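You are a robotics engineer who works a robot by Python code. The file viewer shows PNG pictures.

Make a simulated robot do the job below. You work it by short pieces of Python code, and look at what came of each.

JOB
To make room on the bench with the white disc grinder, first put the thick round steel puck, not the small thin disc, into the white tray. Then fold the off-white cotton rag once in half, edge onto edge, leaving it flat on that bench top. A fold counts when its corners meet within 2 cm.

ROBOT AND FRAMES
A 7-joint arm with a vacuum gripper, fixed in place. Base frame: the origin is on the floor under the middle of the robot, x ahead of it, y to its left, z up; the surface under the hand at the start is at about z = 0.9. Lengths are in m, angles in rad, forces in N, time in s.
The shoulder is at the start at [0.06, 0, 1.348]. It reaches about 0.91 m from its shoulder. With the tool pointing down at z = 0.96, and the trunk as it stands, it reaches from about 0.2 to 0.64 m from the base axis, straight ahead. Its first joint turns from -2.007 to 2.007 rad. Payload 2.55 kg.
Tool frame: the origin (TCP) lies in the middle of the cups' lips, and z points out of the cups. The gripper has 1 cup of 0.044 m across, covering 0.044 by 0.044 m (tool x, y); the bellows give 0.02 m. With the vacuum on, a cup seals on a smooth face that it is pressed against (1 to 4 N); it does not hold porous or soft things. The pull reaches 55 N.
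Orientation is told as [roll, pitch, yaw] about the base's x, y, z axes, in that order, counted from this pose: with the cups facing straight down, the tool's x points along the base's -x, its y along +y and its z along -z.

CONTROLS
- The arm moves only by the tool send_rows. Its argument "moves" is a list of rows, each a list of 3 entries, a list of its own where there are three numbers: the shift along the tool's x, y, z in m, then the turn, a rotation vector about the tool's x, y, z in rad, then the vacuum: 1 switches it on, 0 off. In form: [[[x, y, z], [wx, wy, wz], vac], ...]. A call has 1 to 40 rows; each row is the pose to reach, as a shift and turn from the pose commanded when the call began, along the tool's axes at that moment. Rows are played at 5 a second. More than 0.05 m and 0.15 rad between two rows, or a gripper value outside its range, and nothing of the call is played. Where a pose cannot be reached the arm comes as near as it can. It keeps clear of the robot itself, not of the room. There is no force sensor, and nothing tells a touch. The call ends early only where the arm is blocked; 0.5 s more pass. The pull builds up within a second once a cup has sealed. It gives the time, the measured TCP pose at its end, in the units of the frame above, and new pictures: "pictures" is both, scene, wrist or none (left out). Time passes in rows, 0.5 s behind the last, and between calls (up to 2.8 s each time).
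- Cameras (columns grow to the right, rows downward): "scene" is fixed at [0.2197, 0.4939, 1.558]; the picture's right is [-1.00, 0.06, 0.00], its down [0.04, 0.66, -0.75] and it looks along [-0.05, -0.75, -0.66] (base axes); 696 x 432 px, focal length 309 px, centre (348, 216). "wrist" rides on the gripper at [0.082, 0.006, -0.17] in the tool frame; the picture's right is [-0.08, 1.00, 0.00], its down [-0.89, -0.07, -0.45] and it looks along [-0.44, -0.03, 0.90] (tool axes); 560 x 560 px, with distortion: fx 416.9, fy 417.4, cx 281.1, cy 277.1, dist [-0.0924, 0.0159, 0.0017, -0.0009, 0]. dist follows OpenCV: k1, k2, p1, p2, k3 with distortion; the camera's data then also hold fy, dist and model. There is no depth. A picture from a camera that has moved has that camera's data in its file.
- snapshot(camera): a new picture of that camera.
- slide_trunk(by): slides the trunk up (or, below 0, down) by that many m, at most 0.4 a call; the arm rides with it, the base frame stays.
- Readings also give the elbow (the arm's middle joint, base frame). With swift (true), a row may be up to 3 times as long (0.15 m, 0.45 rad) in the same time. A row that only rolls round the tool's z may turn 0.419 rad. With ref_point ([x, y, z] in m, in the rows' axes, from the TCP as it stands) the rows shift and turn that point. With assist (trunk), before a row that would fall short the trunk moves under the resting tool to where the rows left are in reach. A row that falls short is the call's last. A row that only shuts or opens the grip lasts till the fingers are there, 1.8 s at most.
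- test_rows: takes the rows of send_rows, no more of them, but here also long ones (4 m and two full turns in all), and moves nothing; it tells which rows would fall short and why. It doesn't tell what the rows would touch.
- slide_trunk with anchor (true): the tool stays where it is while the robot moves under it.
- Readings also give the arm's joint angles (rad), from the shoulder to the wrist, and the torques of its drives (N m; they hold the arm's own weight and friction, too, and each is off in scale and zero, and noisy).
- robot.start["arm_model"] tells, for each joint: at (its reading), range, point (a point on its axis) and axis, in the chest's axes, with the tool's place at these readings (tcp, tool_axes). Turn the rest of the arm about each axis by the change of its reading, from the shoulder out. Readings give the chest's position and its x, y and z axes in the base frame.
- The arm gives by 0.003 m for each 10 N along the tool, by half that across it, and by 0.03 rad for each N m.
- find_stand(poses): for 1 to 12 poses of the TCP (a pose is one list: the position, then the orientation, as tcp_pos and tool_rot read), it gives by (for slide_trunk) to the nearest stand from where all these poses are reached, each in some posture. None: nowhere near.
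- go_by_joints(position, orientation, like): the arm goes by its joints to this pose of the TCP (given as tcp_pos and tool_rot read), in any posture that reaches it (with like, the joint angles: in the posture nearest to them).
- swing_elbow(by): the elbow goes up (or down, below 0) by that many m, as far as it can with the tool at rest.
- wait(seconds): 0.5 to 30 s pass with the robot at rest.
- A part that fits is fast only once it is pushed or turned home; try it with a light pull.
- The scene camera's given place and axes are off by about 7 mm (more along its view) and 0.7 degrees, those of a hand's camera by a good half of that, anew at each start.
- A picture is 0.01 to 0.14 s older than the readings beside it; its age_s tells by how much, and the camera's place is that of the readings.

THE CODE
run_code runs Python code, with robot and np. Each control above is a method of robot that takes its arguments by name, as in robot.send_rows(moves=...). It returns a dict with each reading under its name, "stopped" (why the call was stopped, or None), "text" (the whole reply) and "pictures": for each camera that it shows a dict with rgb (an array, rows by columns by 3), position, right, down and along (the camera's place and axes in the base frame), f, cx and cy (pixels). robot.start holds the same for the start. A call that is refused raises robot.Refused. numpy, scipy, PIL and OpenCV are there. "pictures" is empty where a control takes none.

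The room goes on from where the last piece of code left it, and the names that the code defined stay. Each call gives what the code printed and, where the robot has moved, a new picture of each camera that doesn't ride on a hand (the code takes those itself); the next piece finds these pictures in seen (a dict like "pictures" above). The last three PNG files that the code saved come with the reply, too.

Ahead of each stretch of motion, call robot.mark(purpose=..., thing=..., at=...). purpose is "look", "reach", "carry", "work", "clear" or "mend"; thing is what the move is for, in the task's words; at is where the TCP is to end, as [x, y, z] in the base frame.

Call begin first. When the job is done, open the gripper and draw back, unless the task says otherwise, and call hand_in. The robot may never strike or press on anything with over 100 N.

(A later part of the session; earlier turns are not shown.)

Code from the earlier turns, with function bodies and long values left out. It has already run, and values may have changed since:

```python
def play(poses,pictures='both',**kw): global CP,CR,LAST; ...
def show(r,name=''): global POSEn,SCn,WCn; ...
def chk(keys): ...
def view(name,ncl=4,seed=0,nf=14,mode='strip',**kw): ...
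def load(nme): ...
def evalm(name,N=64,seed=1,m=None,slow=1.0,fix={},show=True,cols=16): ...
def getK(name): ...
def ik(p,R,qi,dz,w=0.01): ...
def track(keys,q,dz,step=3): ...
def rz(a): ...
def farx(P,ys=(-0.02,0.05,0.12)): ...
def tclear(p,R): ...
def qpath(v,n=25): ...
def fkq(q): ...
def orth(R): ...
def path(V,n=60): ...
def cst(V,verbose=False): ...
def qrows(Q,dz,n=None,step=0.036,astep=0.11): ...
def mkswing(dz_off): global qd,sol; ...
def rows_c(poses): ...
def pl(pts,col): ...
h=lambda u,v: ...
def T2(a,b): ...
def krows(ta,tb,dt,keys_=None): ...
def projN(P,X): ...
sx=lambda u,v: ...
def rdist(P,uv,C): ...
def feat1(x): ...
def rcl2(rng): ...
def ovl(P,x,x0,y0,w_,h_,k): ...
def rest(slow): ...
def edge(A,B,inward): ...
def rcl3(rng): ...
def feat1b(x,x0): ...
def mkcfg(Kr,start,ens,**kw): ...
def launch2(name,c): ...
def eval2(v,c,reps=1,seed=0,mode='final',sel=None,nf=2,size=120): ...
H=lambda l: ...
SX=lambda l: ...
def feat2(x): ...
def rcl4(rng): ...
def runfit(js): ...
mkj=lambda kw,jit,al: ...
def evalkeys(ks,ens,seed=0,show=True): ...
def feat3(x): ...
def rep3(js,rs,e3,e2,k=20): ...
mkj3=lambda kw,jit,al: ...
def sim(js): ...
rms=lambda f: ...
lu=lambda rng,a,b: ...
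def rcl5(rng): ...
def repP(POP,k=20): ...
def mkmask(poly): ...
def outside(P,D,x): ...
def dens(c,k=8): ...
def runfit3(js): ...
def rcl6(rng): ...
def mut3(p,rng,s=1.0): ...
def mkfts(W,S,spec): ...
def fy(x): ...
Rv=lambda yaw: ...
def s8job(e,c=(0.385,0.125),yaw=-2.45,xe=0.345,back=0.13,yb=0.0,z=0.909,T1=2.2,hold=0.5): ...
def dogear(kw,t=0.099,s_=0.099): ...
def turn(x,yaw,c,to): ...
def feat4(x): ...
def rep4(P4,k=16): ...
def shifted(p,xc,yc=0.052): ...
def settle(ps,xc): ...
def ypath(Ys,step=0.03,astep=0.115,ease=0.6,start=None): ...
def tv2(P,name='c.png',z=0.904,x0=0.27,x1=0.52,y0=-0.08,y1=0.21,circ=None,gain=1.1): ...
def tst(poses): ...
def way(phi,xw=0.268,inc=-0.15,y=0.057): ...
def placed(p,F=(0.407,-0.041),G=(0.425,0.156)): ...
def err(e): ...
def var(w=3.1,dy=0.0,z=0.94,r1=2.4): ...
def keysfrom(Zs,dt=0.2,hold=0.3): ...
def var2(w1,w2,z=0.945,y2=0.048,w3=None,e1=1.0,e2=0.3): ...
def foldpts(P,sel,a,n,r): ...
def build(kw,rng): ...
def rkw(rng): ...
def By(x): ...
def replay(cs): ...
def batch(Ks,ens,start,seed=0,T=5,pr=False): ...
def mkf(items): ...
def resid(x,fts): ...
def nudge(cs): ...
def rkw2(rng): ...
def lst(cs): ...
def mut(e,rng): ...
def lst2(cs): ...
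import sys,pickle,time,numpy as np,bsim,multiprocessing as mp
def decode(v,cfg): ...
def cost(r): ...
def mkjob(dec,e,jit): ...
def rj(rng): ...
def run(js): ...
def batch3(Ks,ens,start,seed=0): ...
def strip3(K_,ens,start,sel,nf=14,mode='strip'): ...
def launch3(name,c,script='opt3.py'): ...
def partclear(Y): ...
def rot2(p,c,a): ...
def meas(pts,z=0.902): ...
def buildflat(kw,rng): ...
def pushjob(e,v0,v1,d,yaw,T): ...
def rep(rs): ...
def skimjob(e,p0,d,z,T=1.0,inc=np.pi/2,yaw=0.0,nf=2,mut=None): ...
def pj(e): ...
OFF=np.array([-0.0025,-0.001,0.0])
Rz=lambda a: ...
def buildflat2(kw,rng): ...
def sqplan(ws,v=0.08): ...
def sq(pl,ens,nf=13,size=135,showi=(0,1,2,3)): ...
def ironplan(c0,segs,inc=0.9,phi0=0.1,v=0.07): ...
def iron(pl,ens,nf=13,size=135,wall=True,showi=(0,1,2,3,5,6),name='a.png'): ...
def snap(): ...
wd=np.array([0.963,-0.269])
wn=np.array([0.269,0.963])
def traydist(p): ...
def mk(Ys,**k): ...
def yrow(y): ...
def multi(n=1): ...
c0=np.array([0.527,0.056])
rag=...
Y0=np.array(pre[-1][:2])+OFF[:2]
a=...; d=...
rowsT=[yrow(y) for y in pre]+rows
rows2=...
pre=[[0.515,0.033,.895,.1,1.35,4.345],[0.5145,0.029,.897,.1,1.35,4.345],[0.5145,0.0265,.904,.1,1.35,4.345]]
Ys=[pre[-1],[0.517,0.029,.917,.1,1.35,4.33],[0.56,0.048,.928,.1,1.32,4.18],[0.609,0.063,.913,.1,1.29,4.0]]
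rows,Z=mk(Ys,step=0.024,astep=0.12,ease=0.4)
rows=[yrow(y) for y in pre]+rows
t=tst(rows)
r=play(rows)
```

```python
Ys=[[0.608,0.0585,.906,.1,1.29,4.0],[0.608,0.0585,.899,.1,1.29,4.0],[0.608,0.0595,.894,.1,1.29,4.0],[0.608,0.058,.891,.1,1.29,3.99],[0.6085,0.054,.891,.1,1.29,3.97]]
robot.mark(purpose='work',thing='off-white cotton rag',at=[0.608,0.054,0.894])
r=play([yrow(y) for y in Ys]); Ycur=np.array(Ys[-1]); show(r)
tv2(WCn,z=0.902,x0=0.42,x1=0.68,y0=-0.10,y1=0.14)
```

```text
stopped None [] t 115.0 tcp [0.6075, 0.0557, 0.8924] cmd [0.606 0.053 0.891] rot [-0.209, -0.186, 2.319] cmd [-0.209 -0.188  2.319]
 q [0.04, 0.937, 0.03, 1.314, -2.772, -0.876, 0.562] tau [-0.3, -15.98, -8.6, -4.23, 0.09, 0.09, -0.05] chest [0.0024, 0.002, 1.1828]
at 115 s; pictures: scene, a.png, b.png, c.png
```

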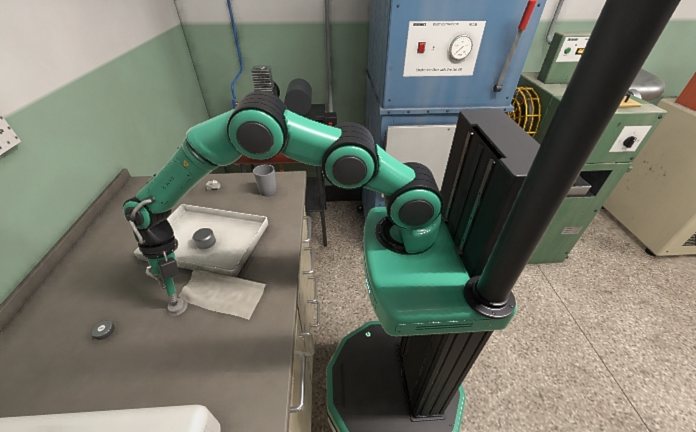

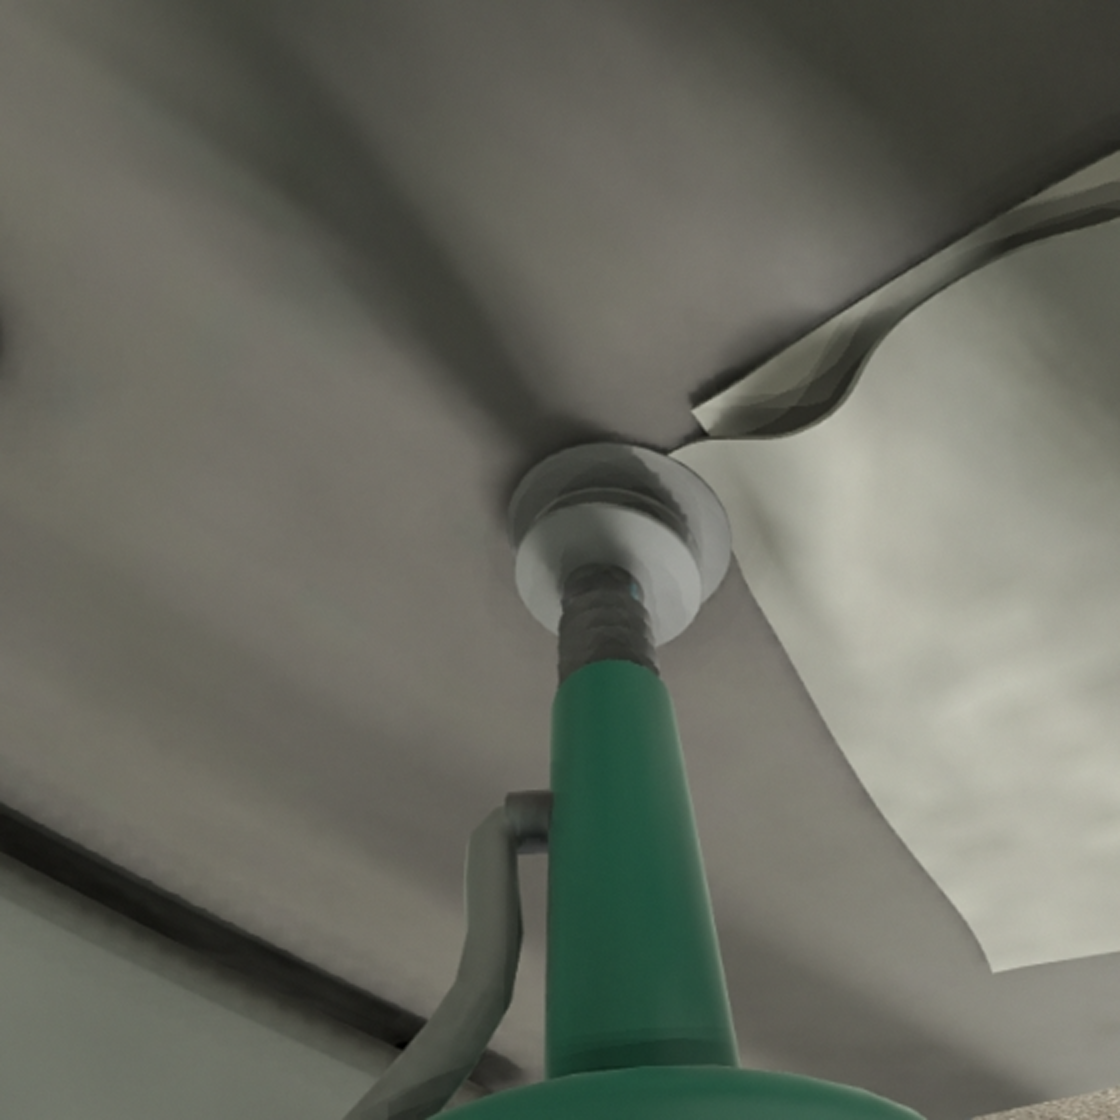

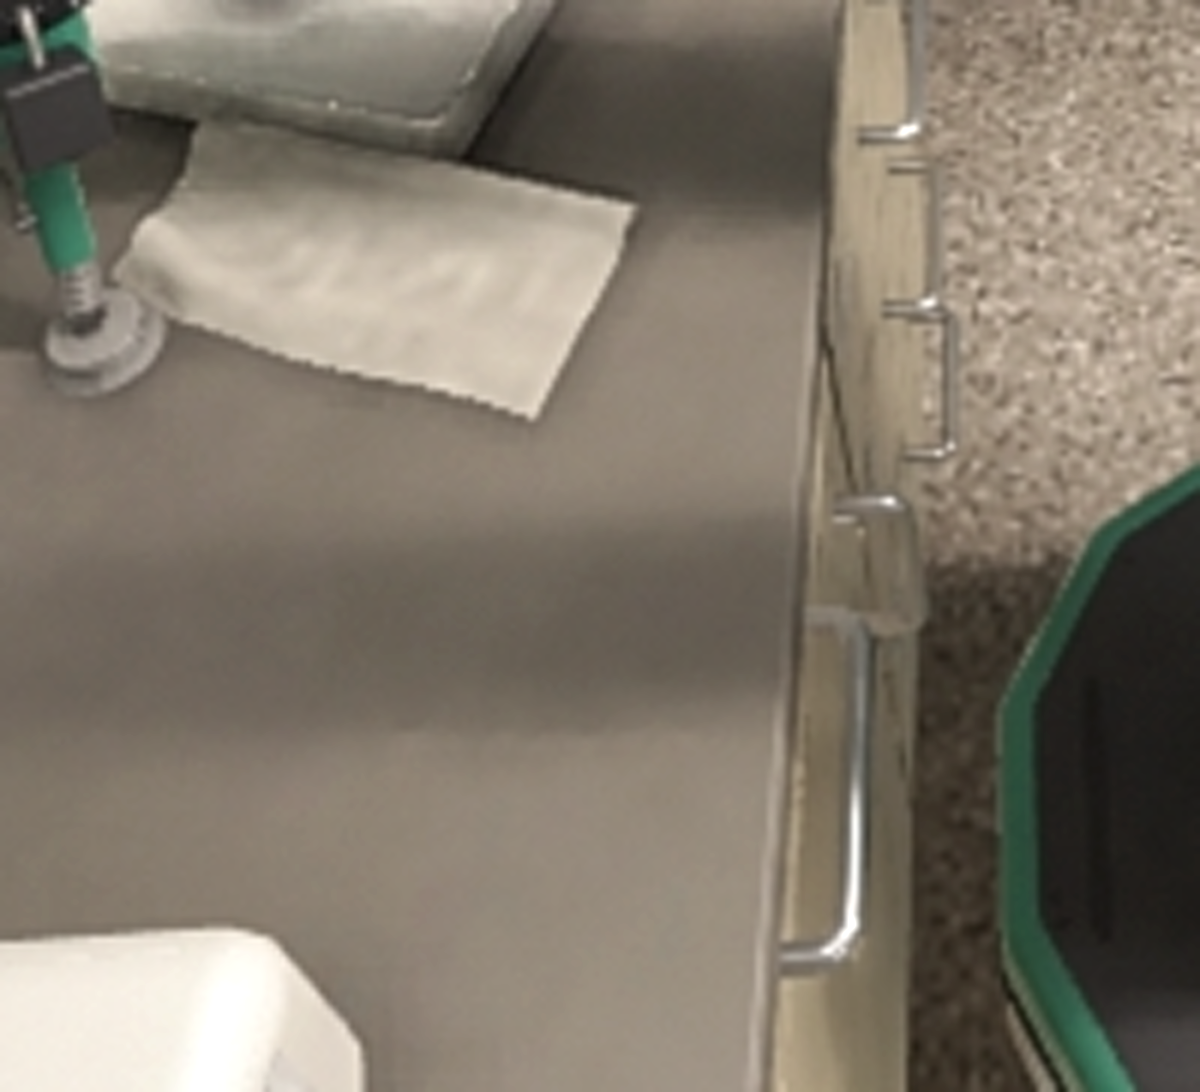

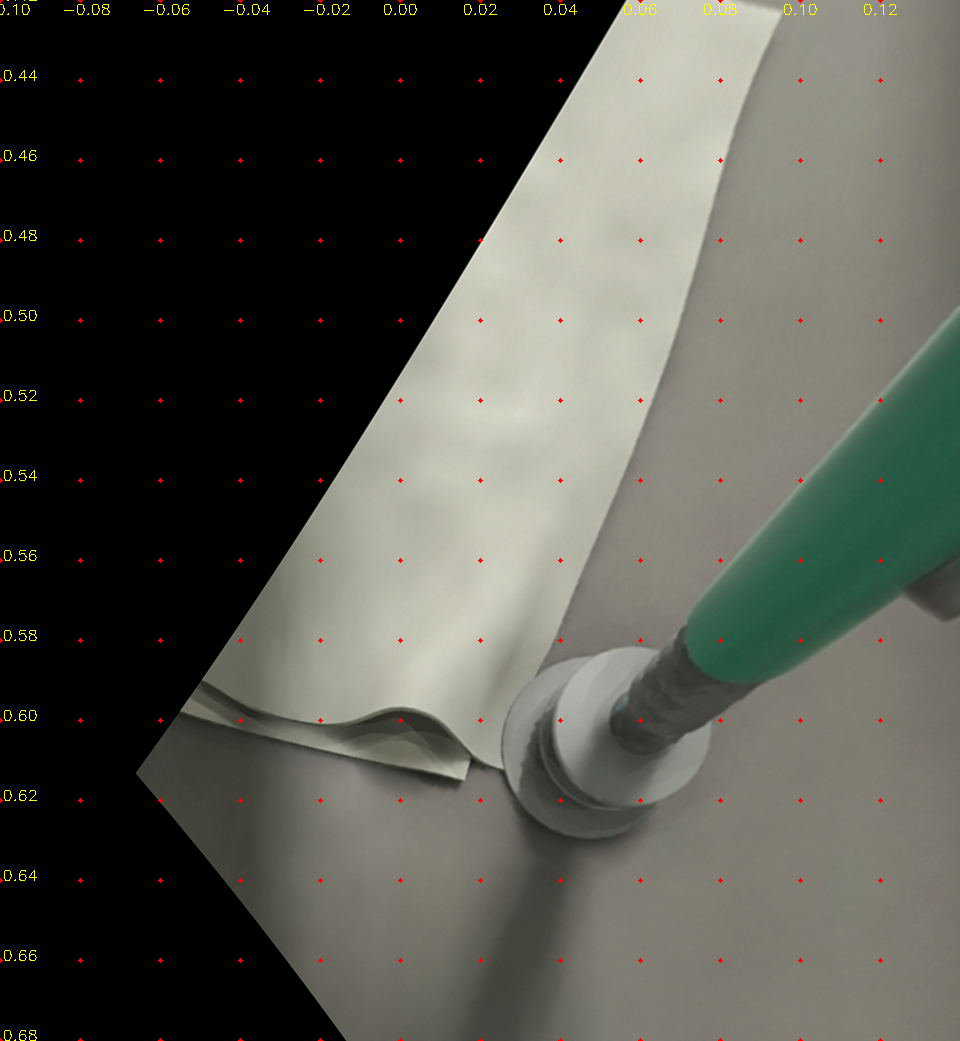

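```python
p0=Ycur[:2].copy()
Ys=[np.r_[p0+wd*s-wn*n,.891,.1,1.29,3.97] for s,n in [(0.004,0.0),(0.009,0.0005),(0.014,0.001),(0.018,0.001)]]
rows=[yrow(y) for y in Ys]
t=tst(rows); print(t)
assert 'every row' in t
robot.mark(purpose='work',thing='off-white cotton rag',at=[float(Ys[-1][0]),float(Ys[-1][1]),0.893])
r=play(rows); Ycur=np.array(Ys[-1]); show(r)
tv2(WCn,z=0.902,x0=0.42,x1=0.68,y0=-0.10,y1=0.14)
```

```text
every row is in reach
stopped None [] t 116.3 tcp [0.6243, 0.0506, 0.8928] cmd [0.623 0.047 0.891] rot [-0.209, -0.186, 2.317] cmd [-0.209 -0.188  2.319]
 q [0.047, 1.005, 0.003, 1.22, -2.787, -0.929, 0.579] tau [0.06, -16.93, -9.51, -4.54, 0.12, 0.19, -0.12] chest [0.0024, 0.0019, 1.1828]
at 116 s; pictures: scene, a.png, b.png, c.png
```

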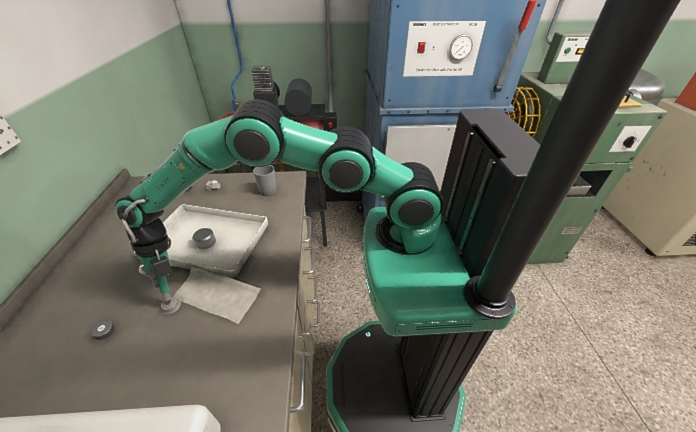

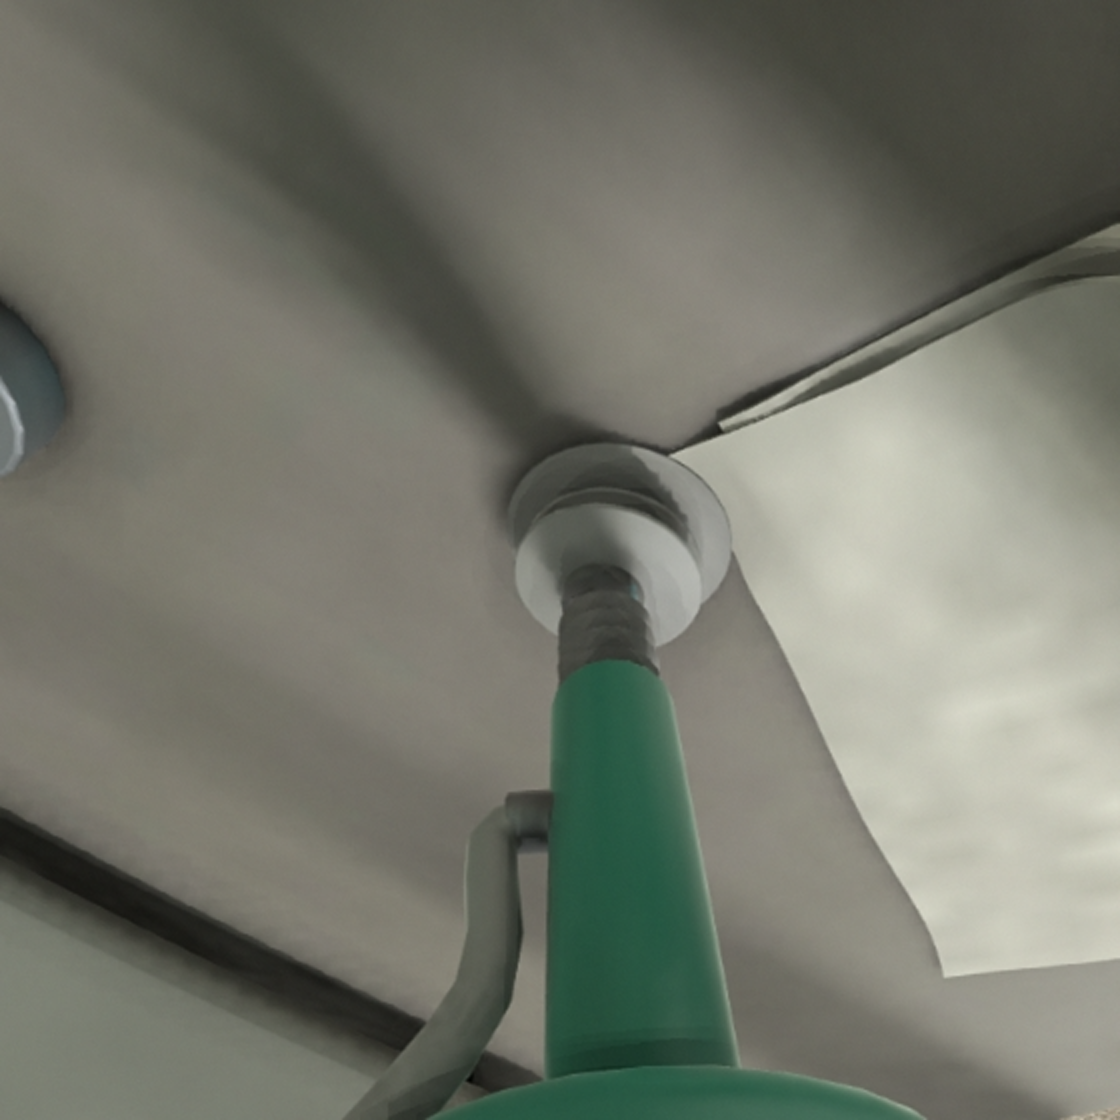

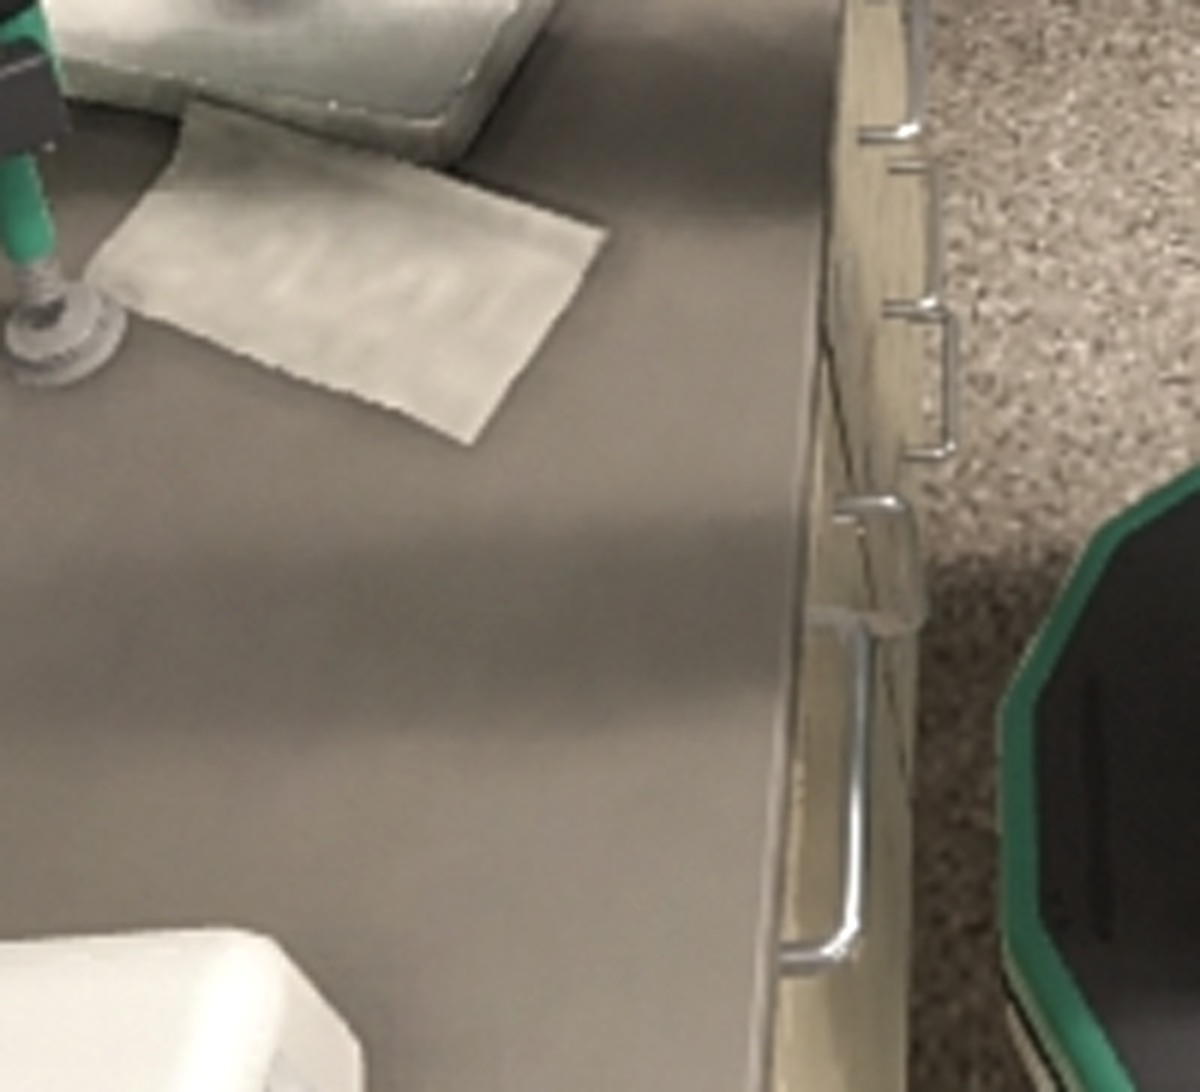

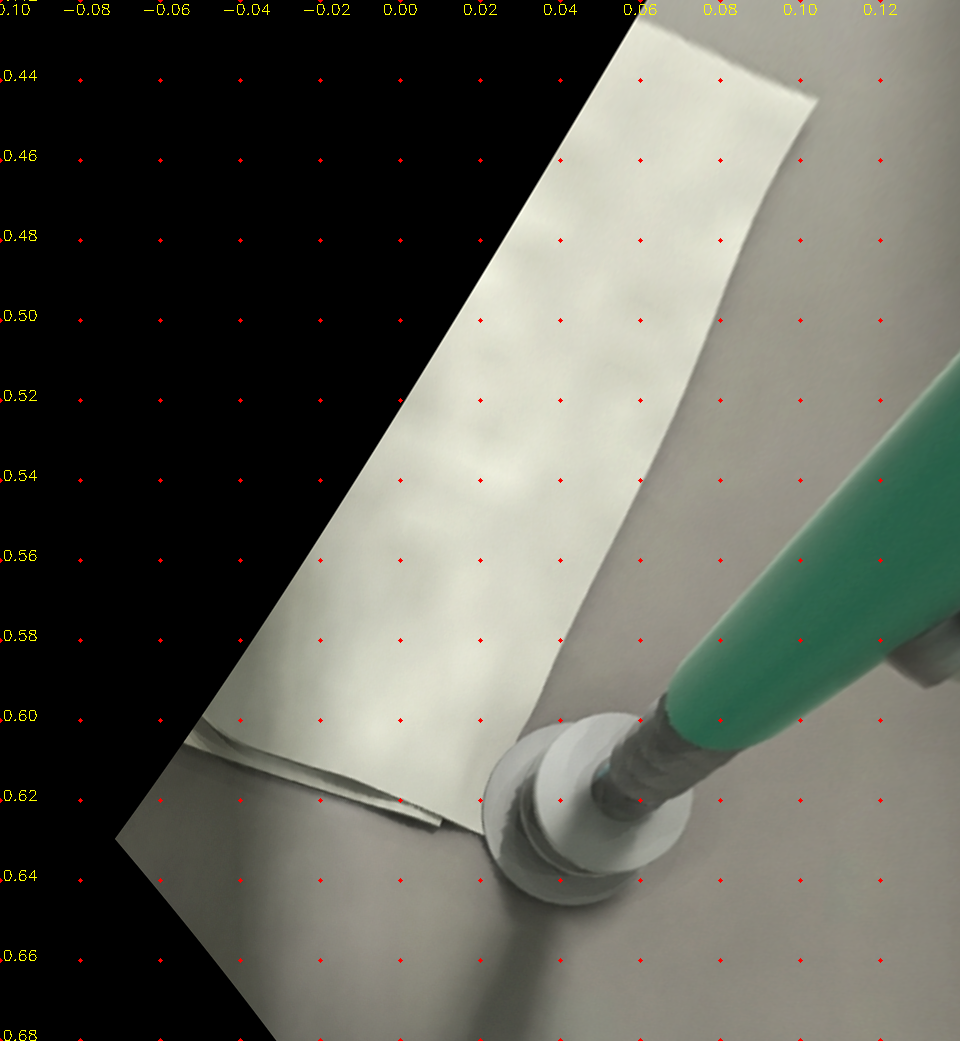

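```python
p0=Ycur[:2].copy()
Ys=[np.r_[p0+wd*s-wn*n,.891,.1,1.29,3.97] for s,n in [(0.003,0.002),(0.0065,0.0045),(0.010,0.0065),(0.012,0.007)]]
rows=[yrow(y) for y in Ys]
t=tst(rows); print(t)
assert 'every row' in t
robot.mark(purpose='work',thing='off-white cotton rag',at=[float(Ys[-1][0]),float(Ys[-1][1]),0.893])
r=play(rows); Ycur=np.array(Ys[-1]); show(r)
tv2(WCn,z=0.902,x0=0.42,x1=0.68,y0=-0.10,y1=0.14)
```

```text
every row is in reach
stopped None [] t 117.5 tcp [0.6349, 0.0382, 0.8922] cmd [0.633 0.037 0.891] rot [-0.211, -0.186, 2.317] cmd [-0.209 -0.188  2.319]
 q [0.066, 1.047, -0.012, 1.157, -2.798, -0.967, 0.578] tau [0.34, -16.96, -9.03, -4.46, 0.17, 0.16, -0.16] chest [0.0025, 0.0019, 1.1828]
at 117 s; pictures: scene, a.png, b.png, c.png
```

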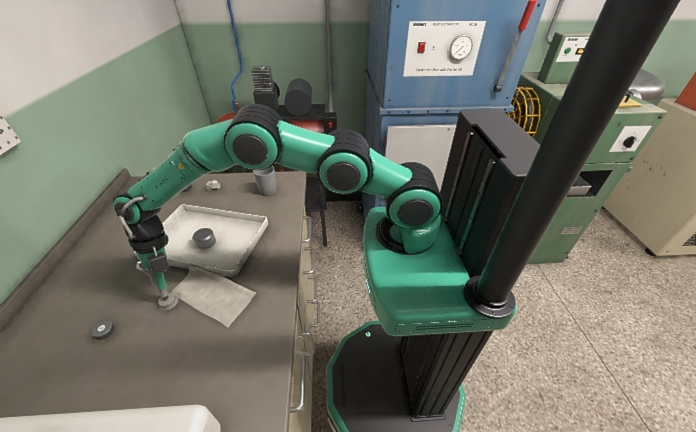

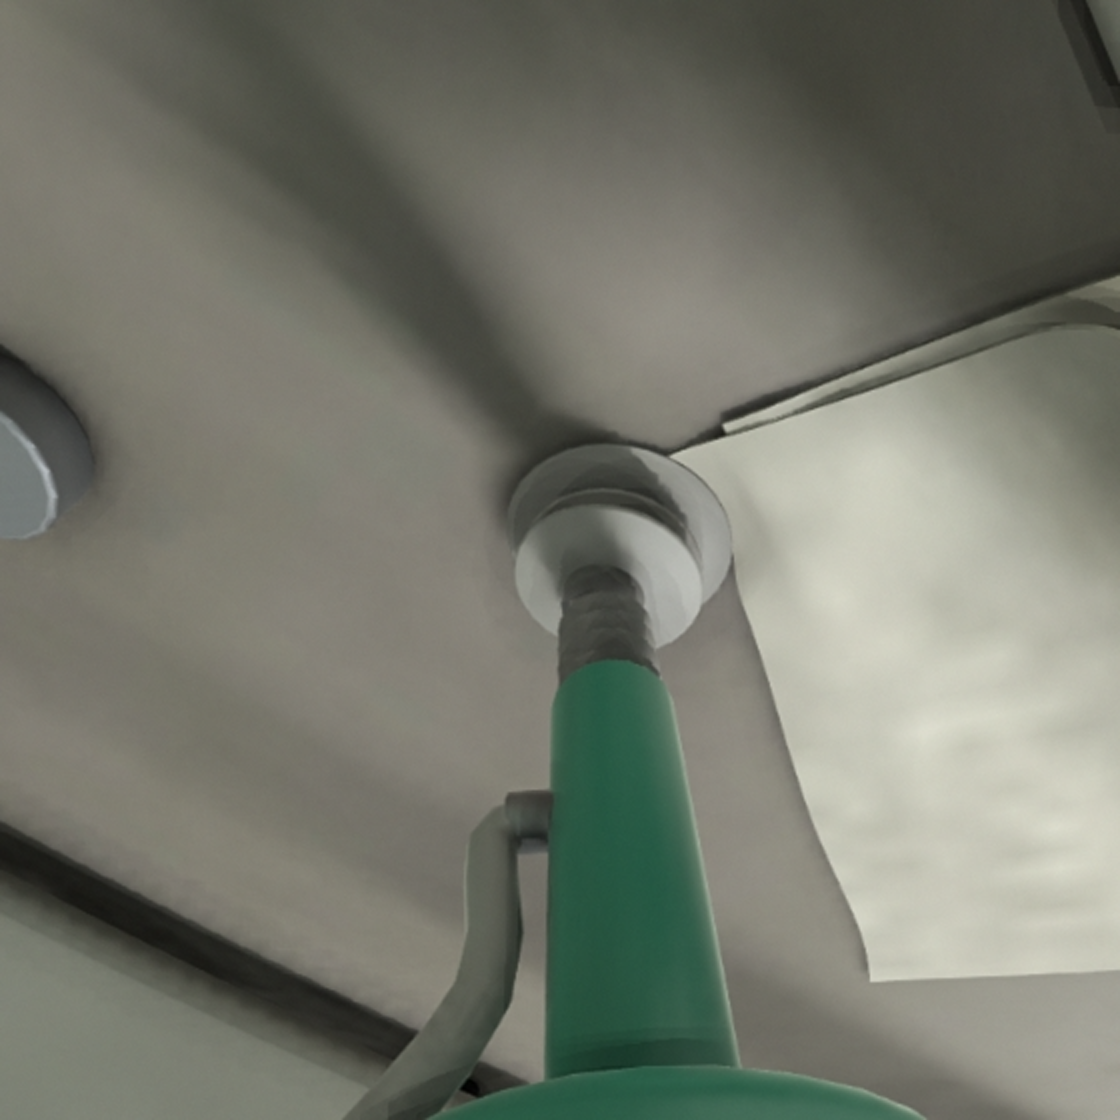

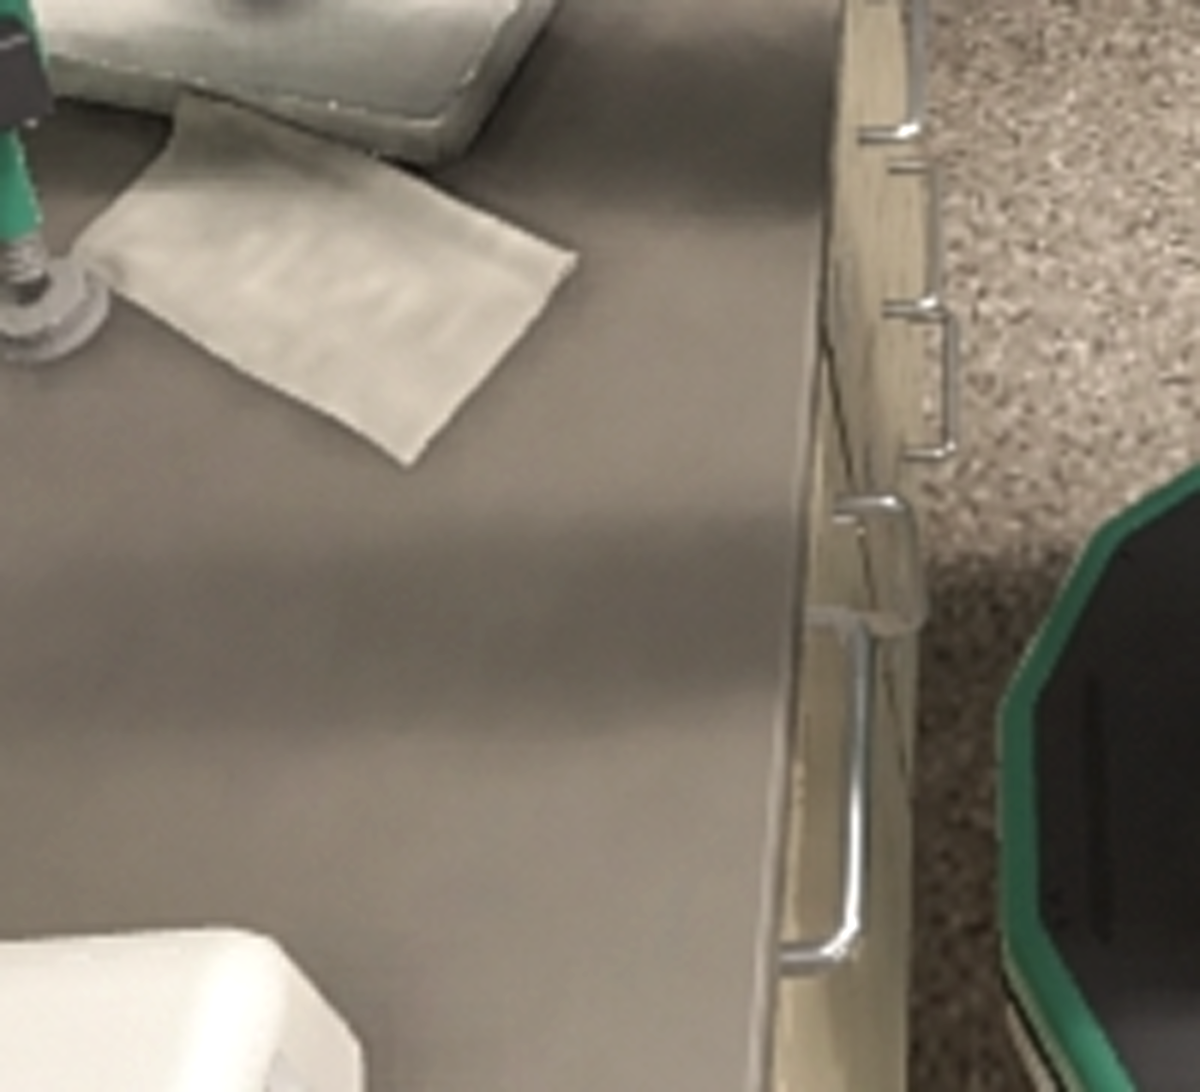

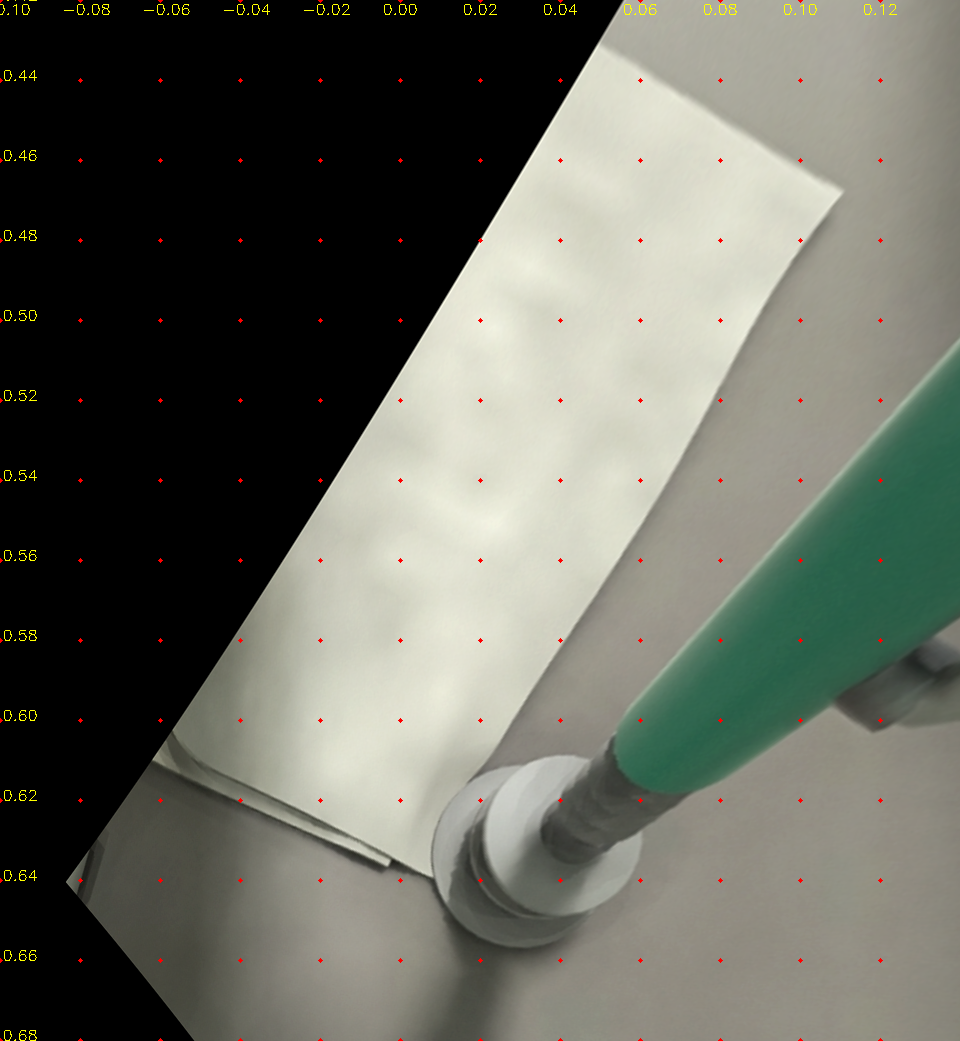

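```python
x0_,y0_=Ycur[:2]
pre=[[x0_,y0_-0.002,.898,.1,1.29,3.97],[x0_,y0_-0.0055,.903,.1,1.29,3.97],[x0_,y0_-0.008,.910,.1,1.29,3.97]]
Ys=[pre[-1],[x0_-0.004,y0_-0.008,.921,.1,1.295,4.0],[0.605,0.018,.925,.1,1.305,4.15],[0.586,0.008,.916,.1,1.31,4.3]]
rows,Z=mk(Ys,step=0.022,astep=0.12,ease=0.4)
rows=[yrow(y) for y in pre]+rows
t=tst(rows); print(t)
assert 'every row' in t
robot.mark(purpose='mend',thing='off-white cotton rag',at=[0.586,0.008,0.916])
r=play(rows); Ycur=np.array(Ys[-1]); show(r)
tv2(WCn,z=0.902,x0=0.42,x1=0.68,y0=-0.10,y1=0.14,circ=np.array(r['tcp_pos'][:2]))
```

```text
every row is in reach
stopped None [] t 119.2 tcp [0.5825, 0.0072, 0.9171] cmd [0.584 0.007 0.916] rot [-0.242, -0.104, 2.643] cmd [-0.24  -0.104  2.642]
 q [0.124, 0.819, 0.061, 1.414, -2.798, -0.885, 0.164] tau [-0.19, -16.61, -10.27, -5.27, 0.17, -0.14, -0.03] chest [0.0024, 0.0016, 1.1828]
at 119 s; pictures: scene, a.png, b.png, c.png
```

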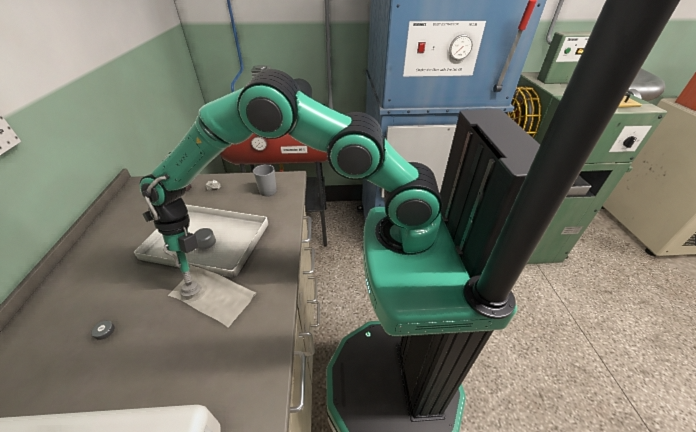

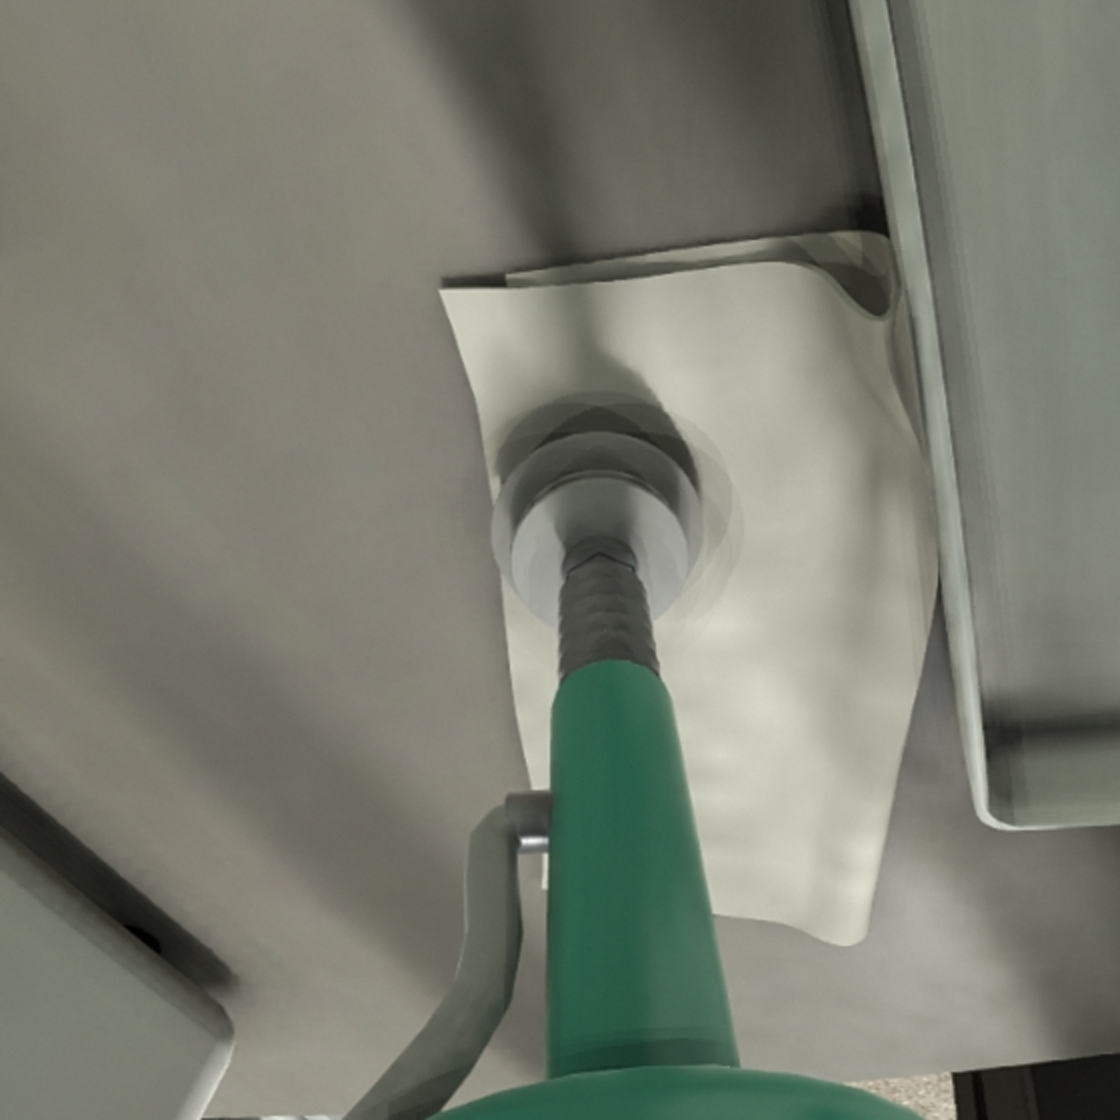

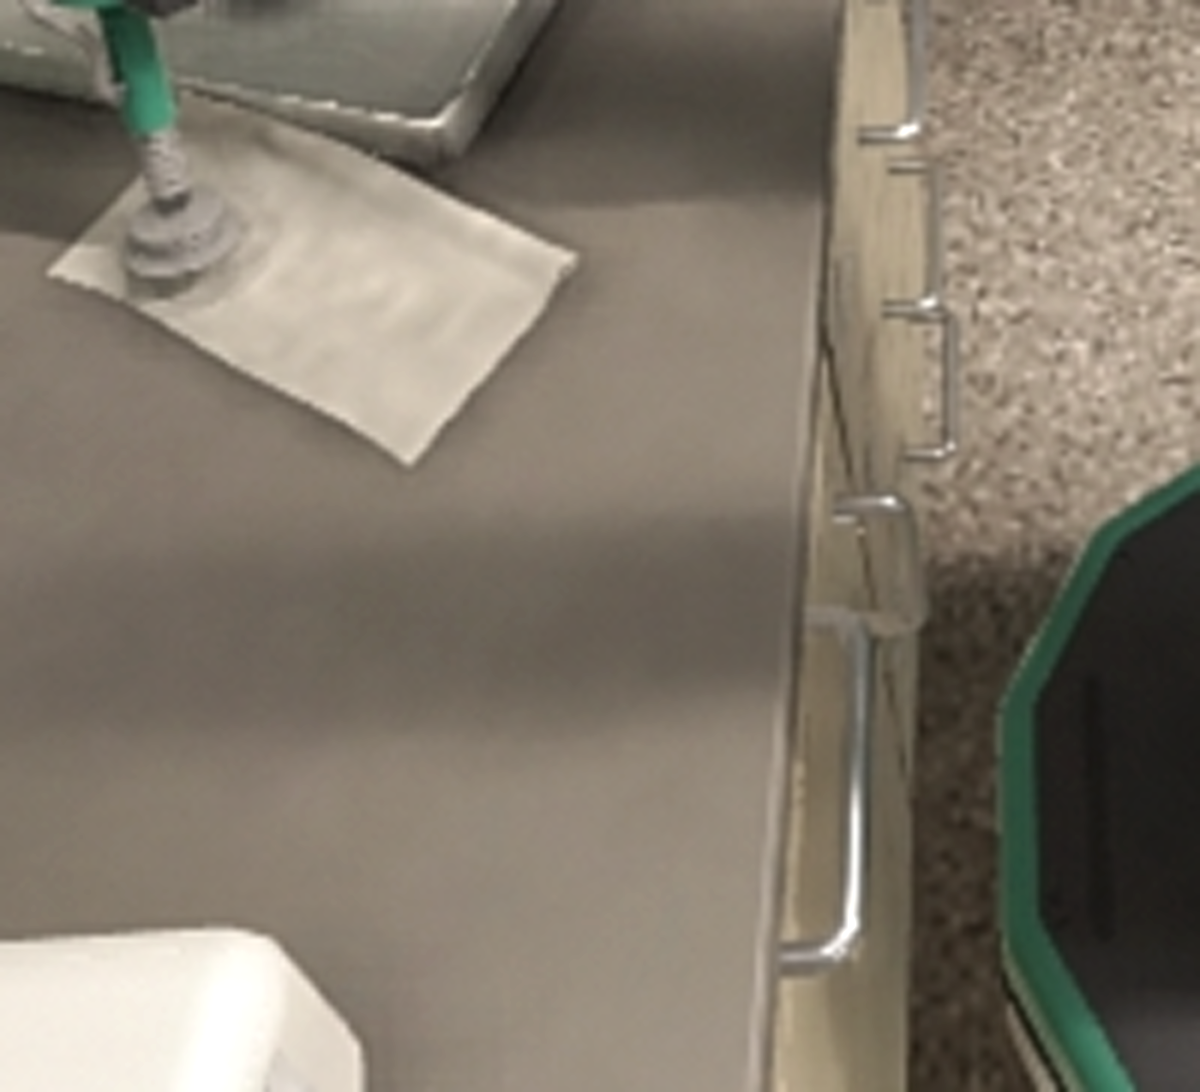

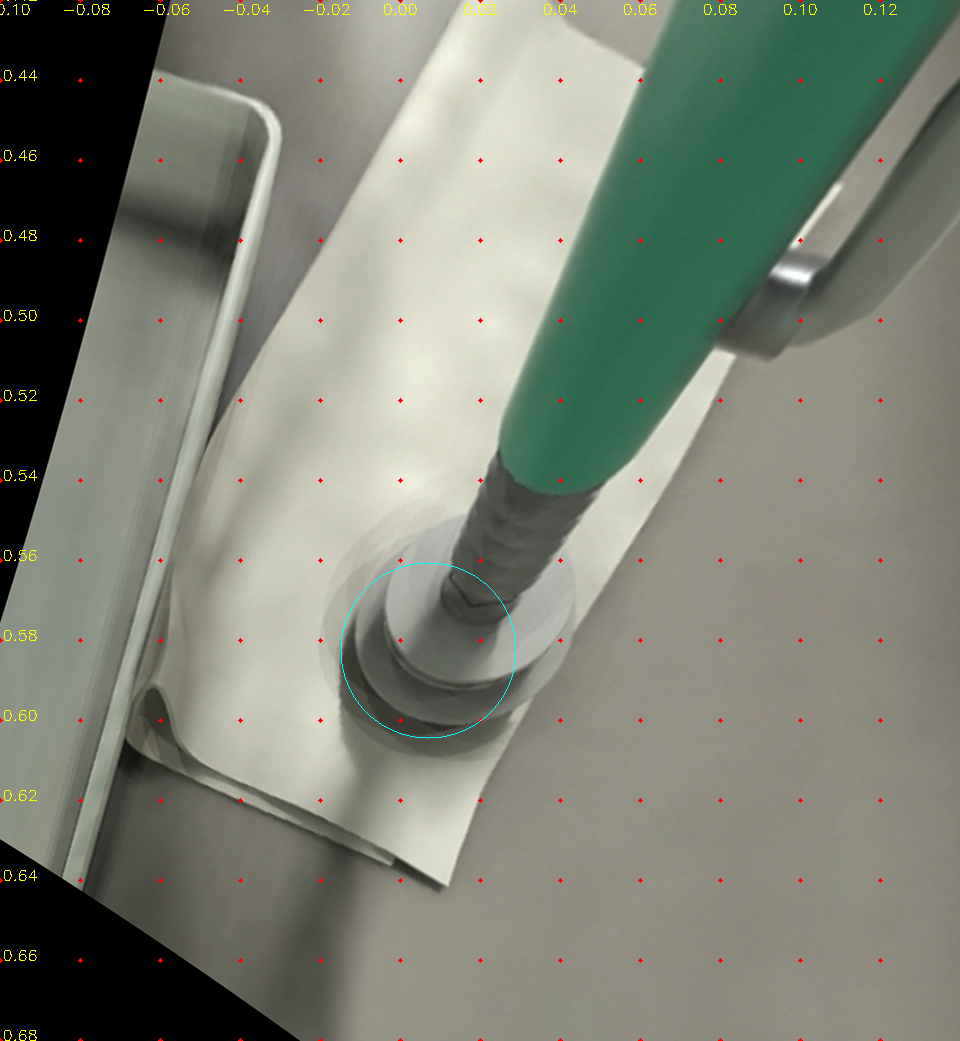

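```python
pre=[[0.586,0.007,.907,.1,1.31,4.3],[0.586,0.010,.901,.1,1.31,4.3],[0.586,0.015,.895,.1,1.31,4.3]]
Ys=[pre[-1],[0.585,0.035,.895,.1,1.31,4.3],[0.570,0.072,.895,.1,1.31,4.3]]
rows,Z=mk(Ys,step=0.018,astep=0.12,ease=0.4)
rows=[yrow(y) for y in pre]+rows
t=tst(rows); print(t)
assert 'every row' in t
robot.mark(purpose='work',thing='off-white cotton rag',at=[0.570,0.072,0.896])
r=play(rows); Ycur=np.array(Ys[-1]); show(r)
tv2(WCn,z=0.902,x0=0.38,x1=0.66,y0=-0.06,y1=0.20)
```

```text
every row is in reach
stopped None [] t 121.0 tcp [0.5683, 0.0725, 0.8978] cmd [0.568 0.071 0.895] rot [-0.238, -0.105, 2.641] cmd [-0.24  -0.104  2.642]
 q [-0.002, 0.787, 0.105, 1.484, -2.766, -0.778, 0.246] tau [-0.02, -14.91, -9.15, -4.42, 0.3, -0.23, -0.14] chest [0.0024, 0.002, 1.1828]
at 121 s; pictures: scene, a.png, b.png, c.png
```

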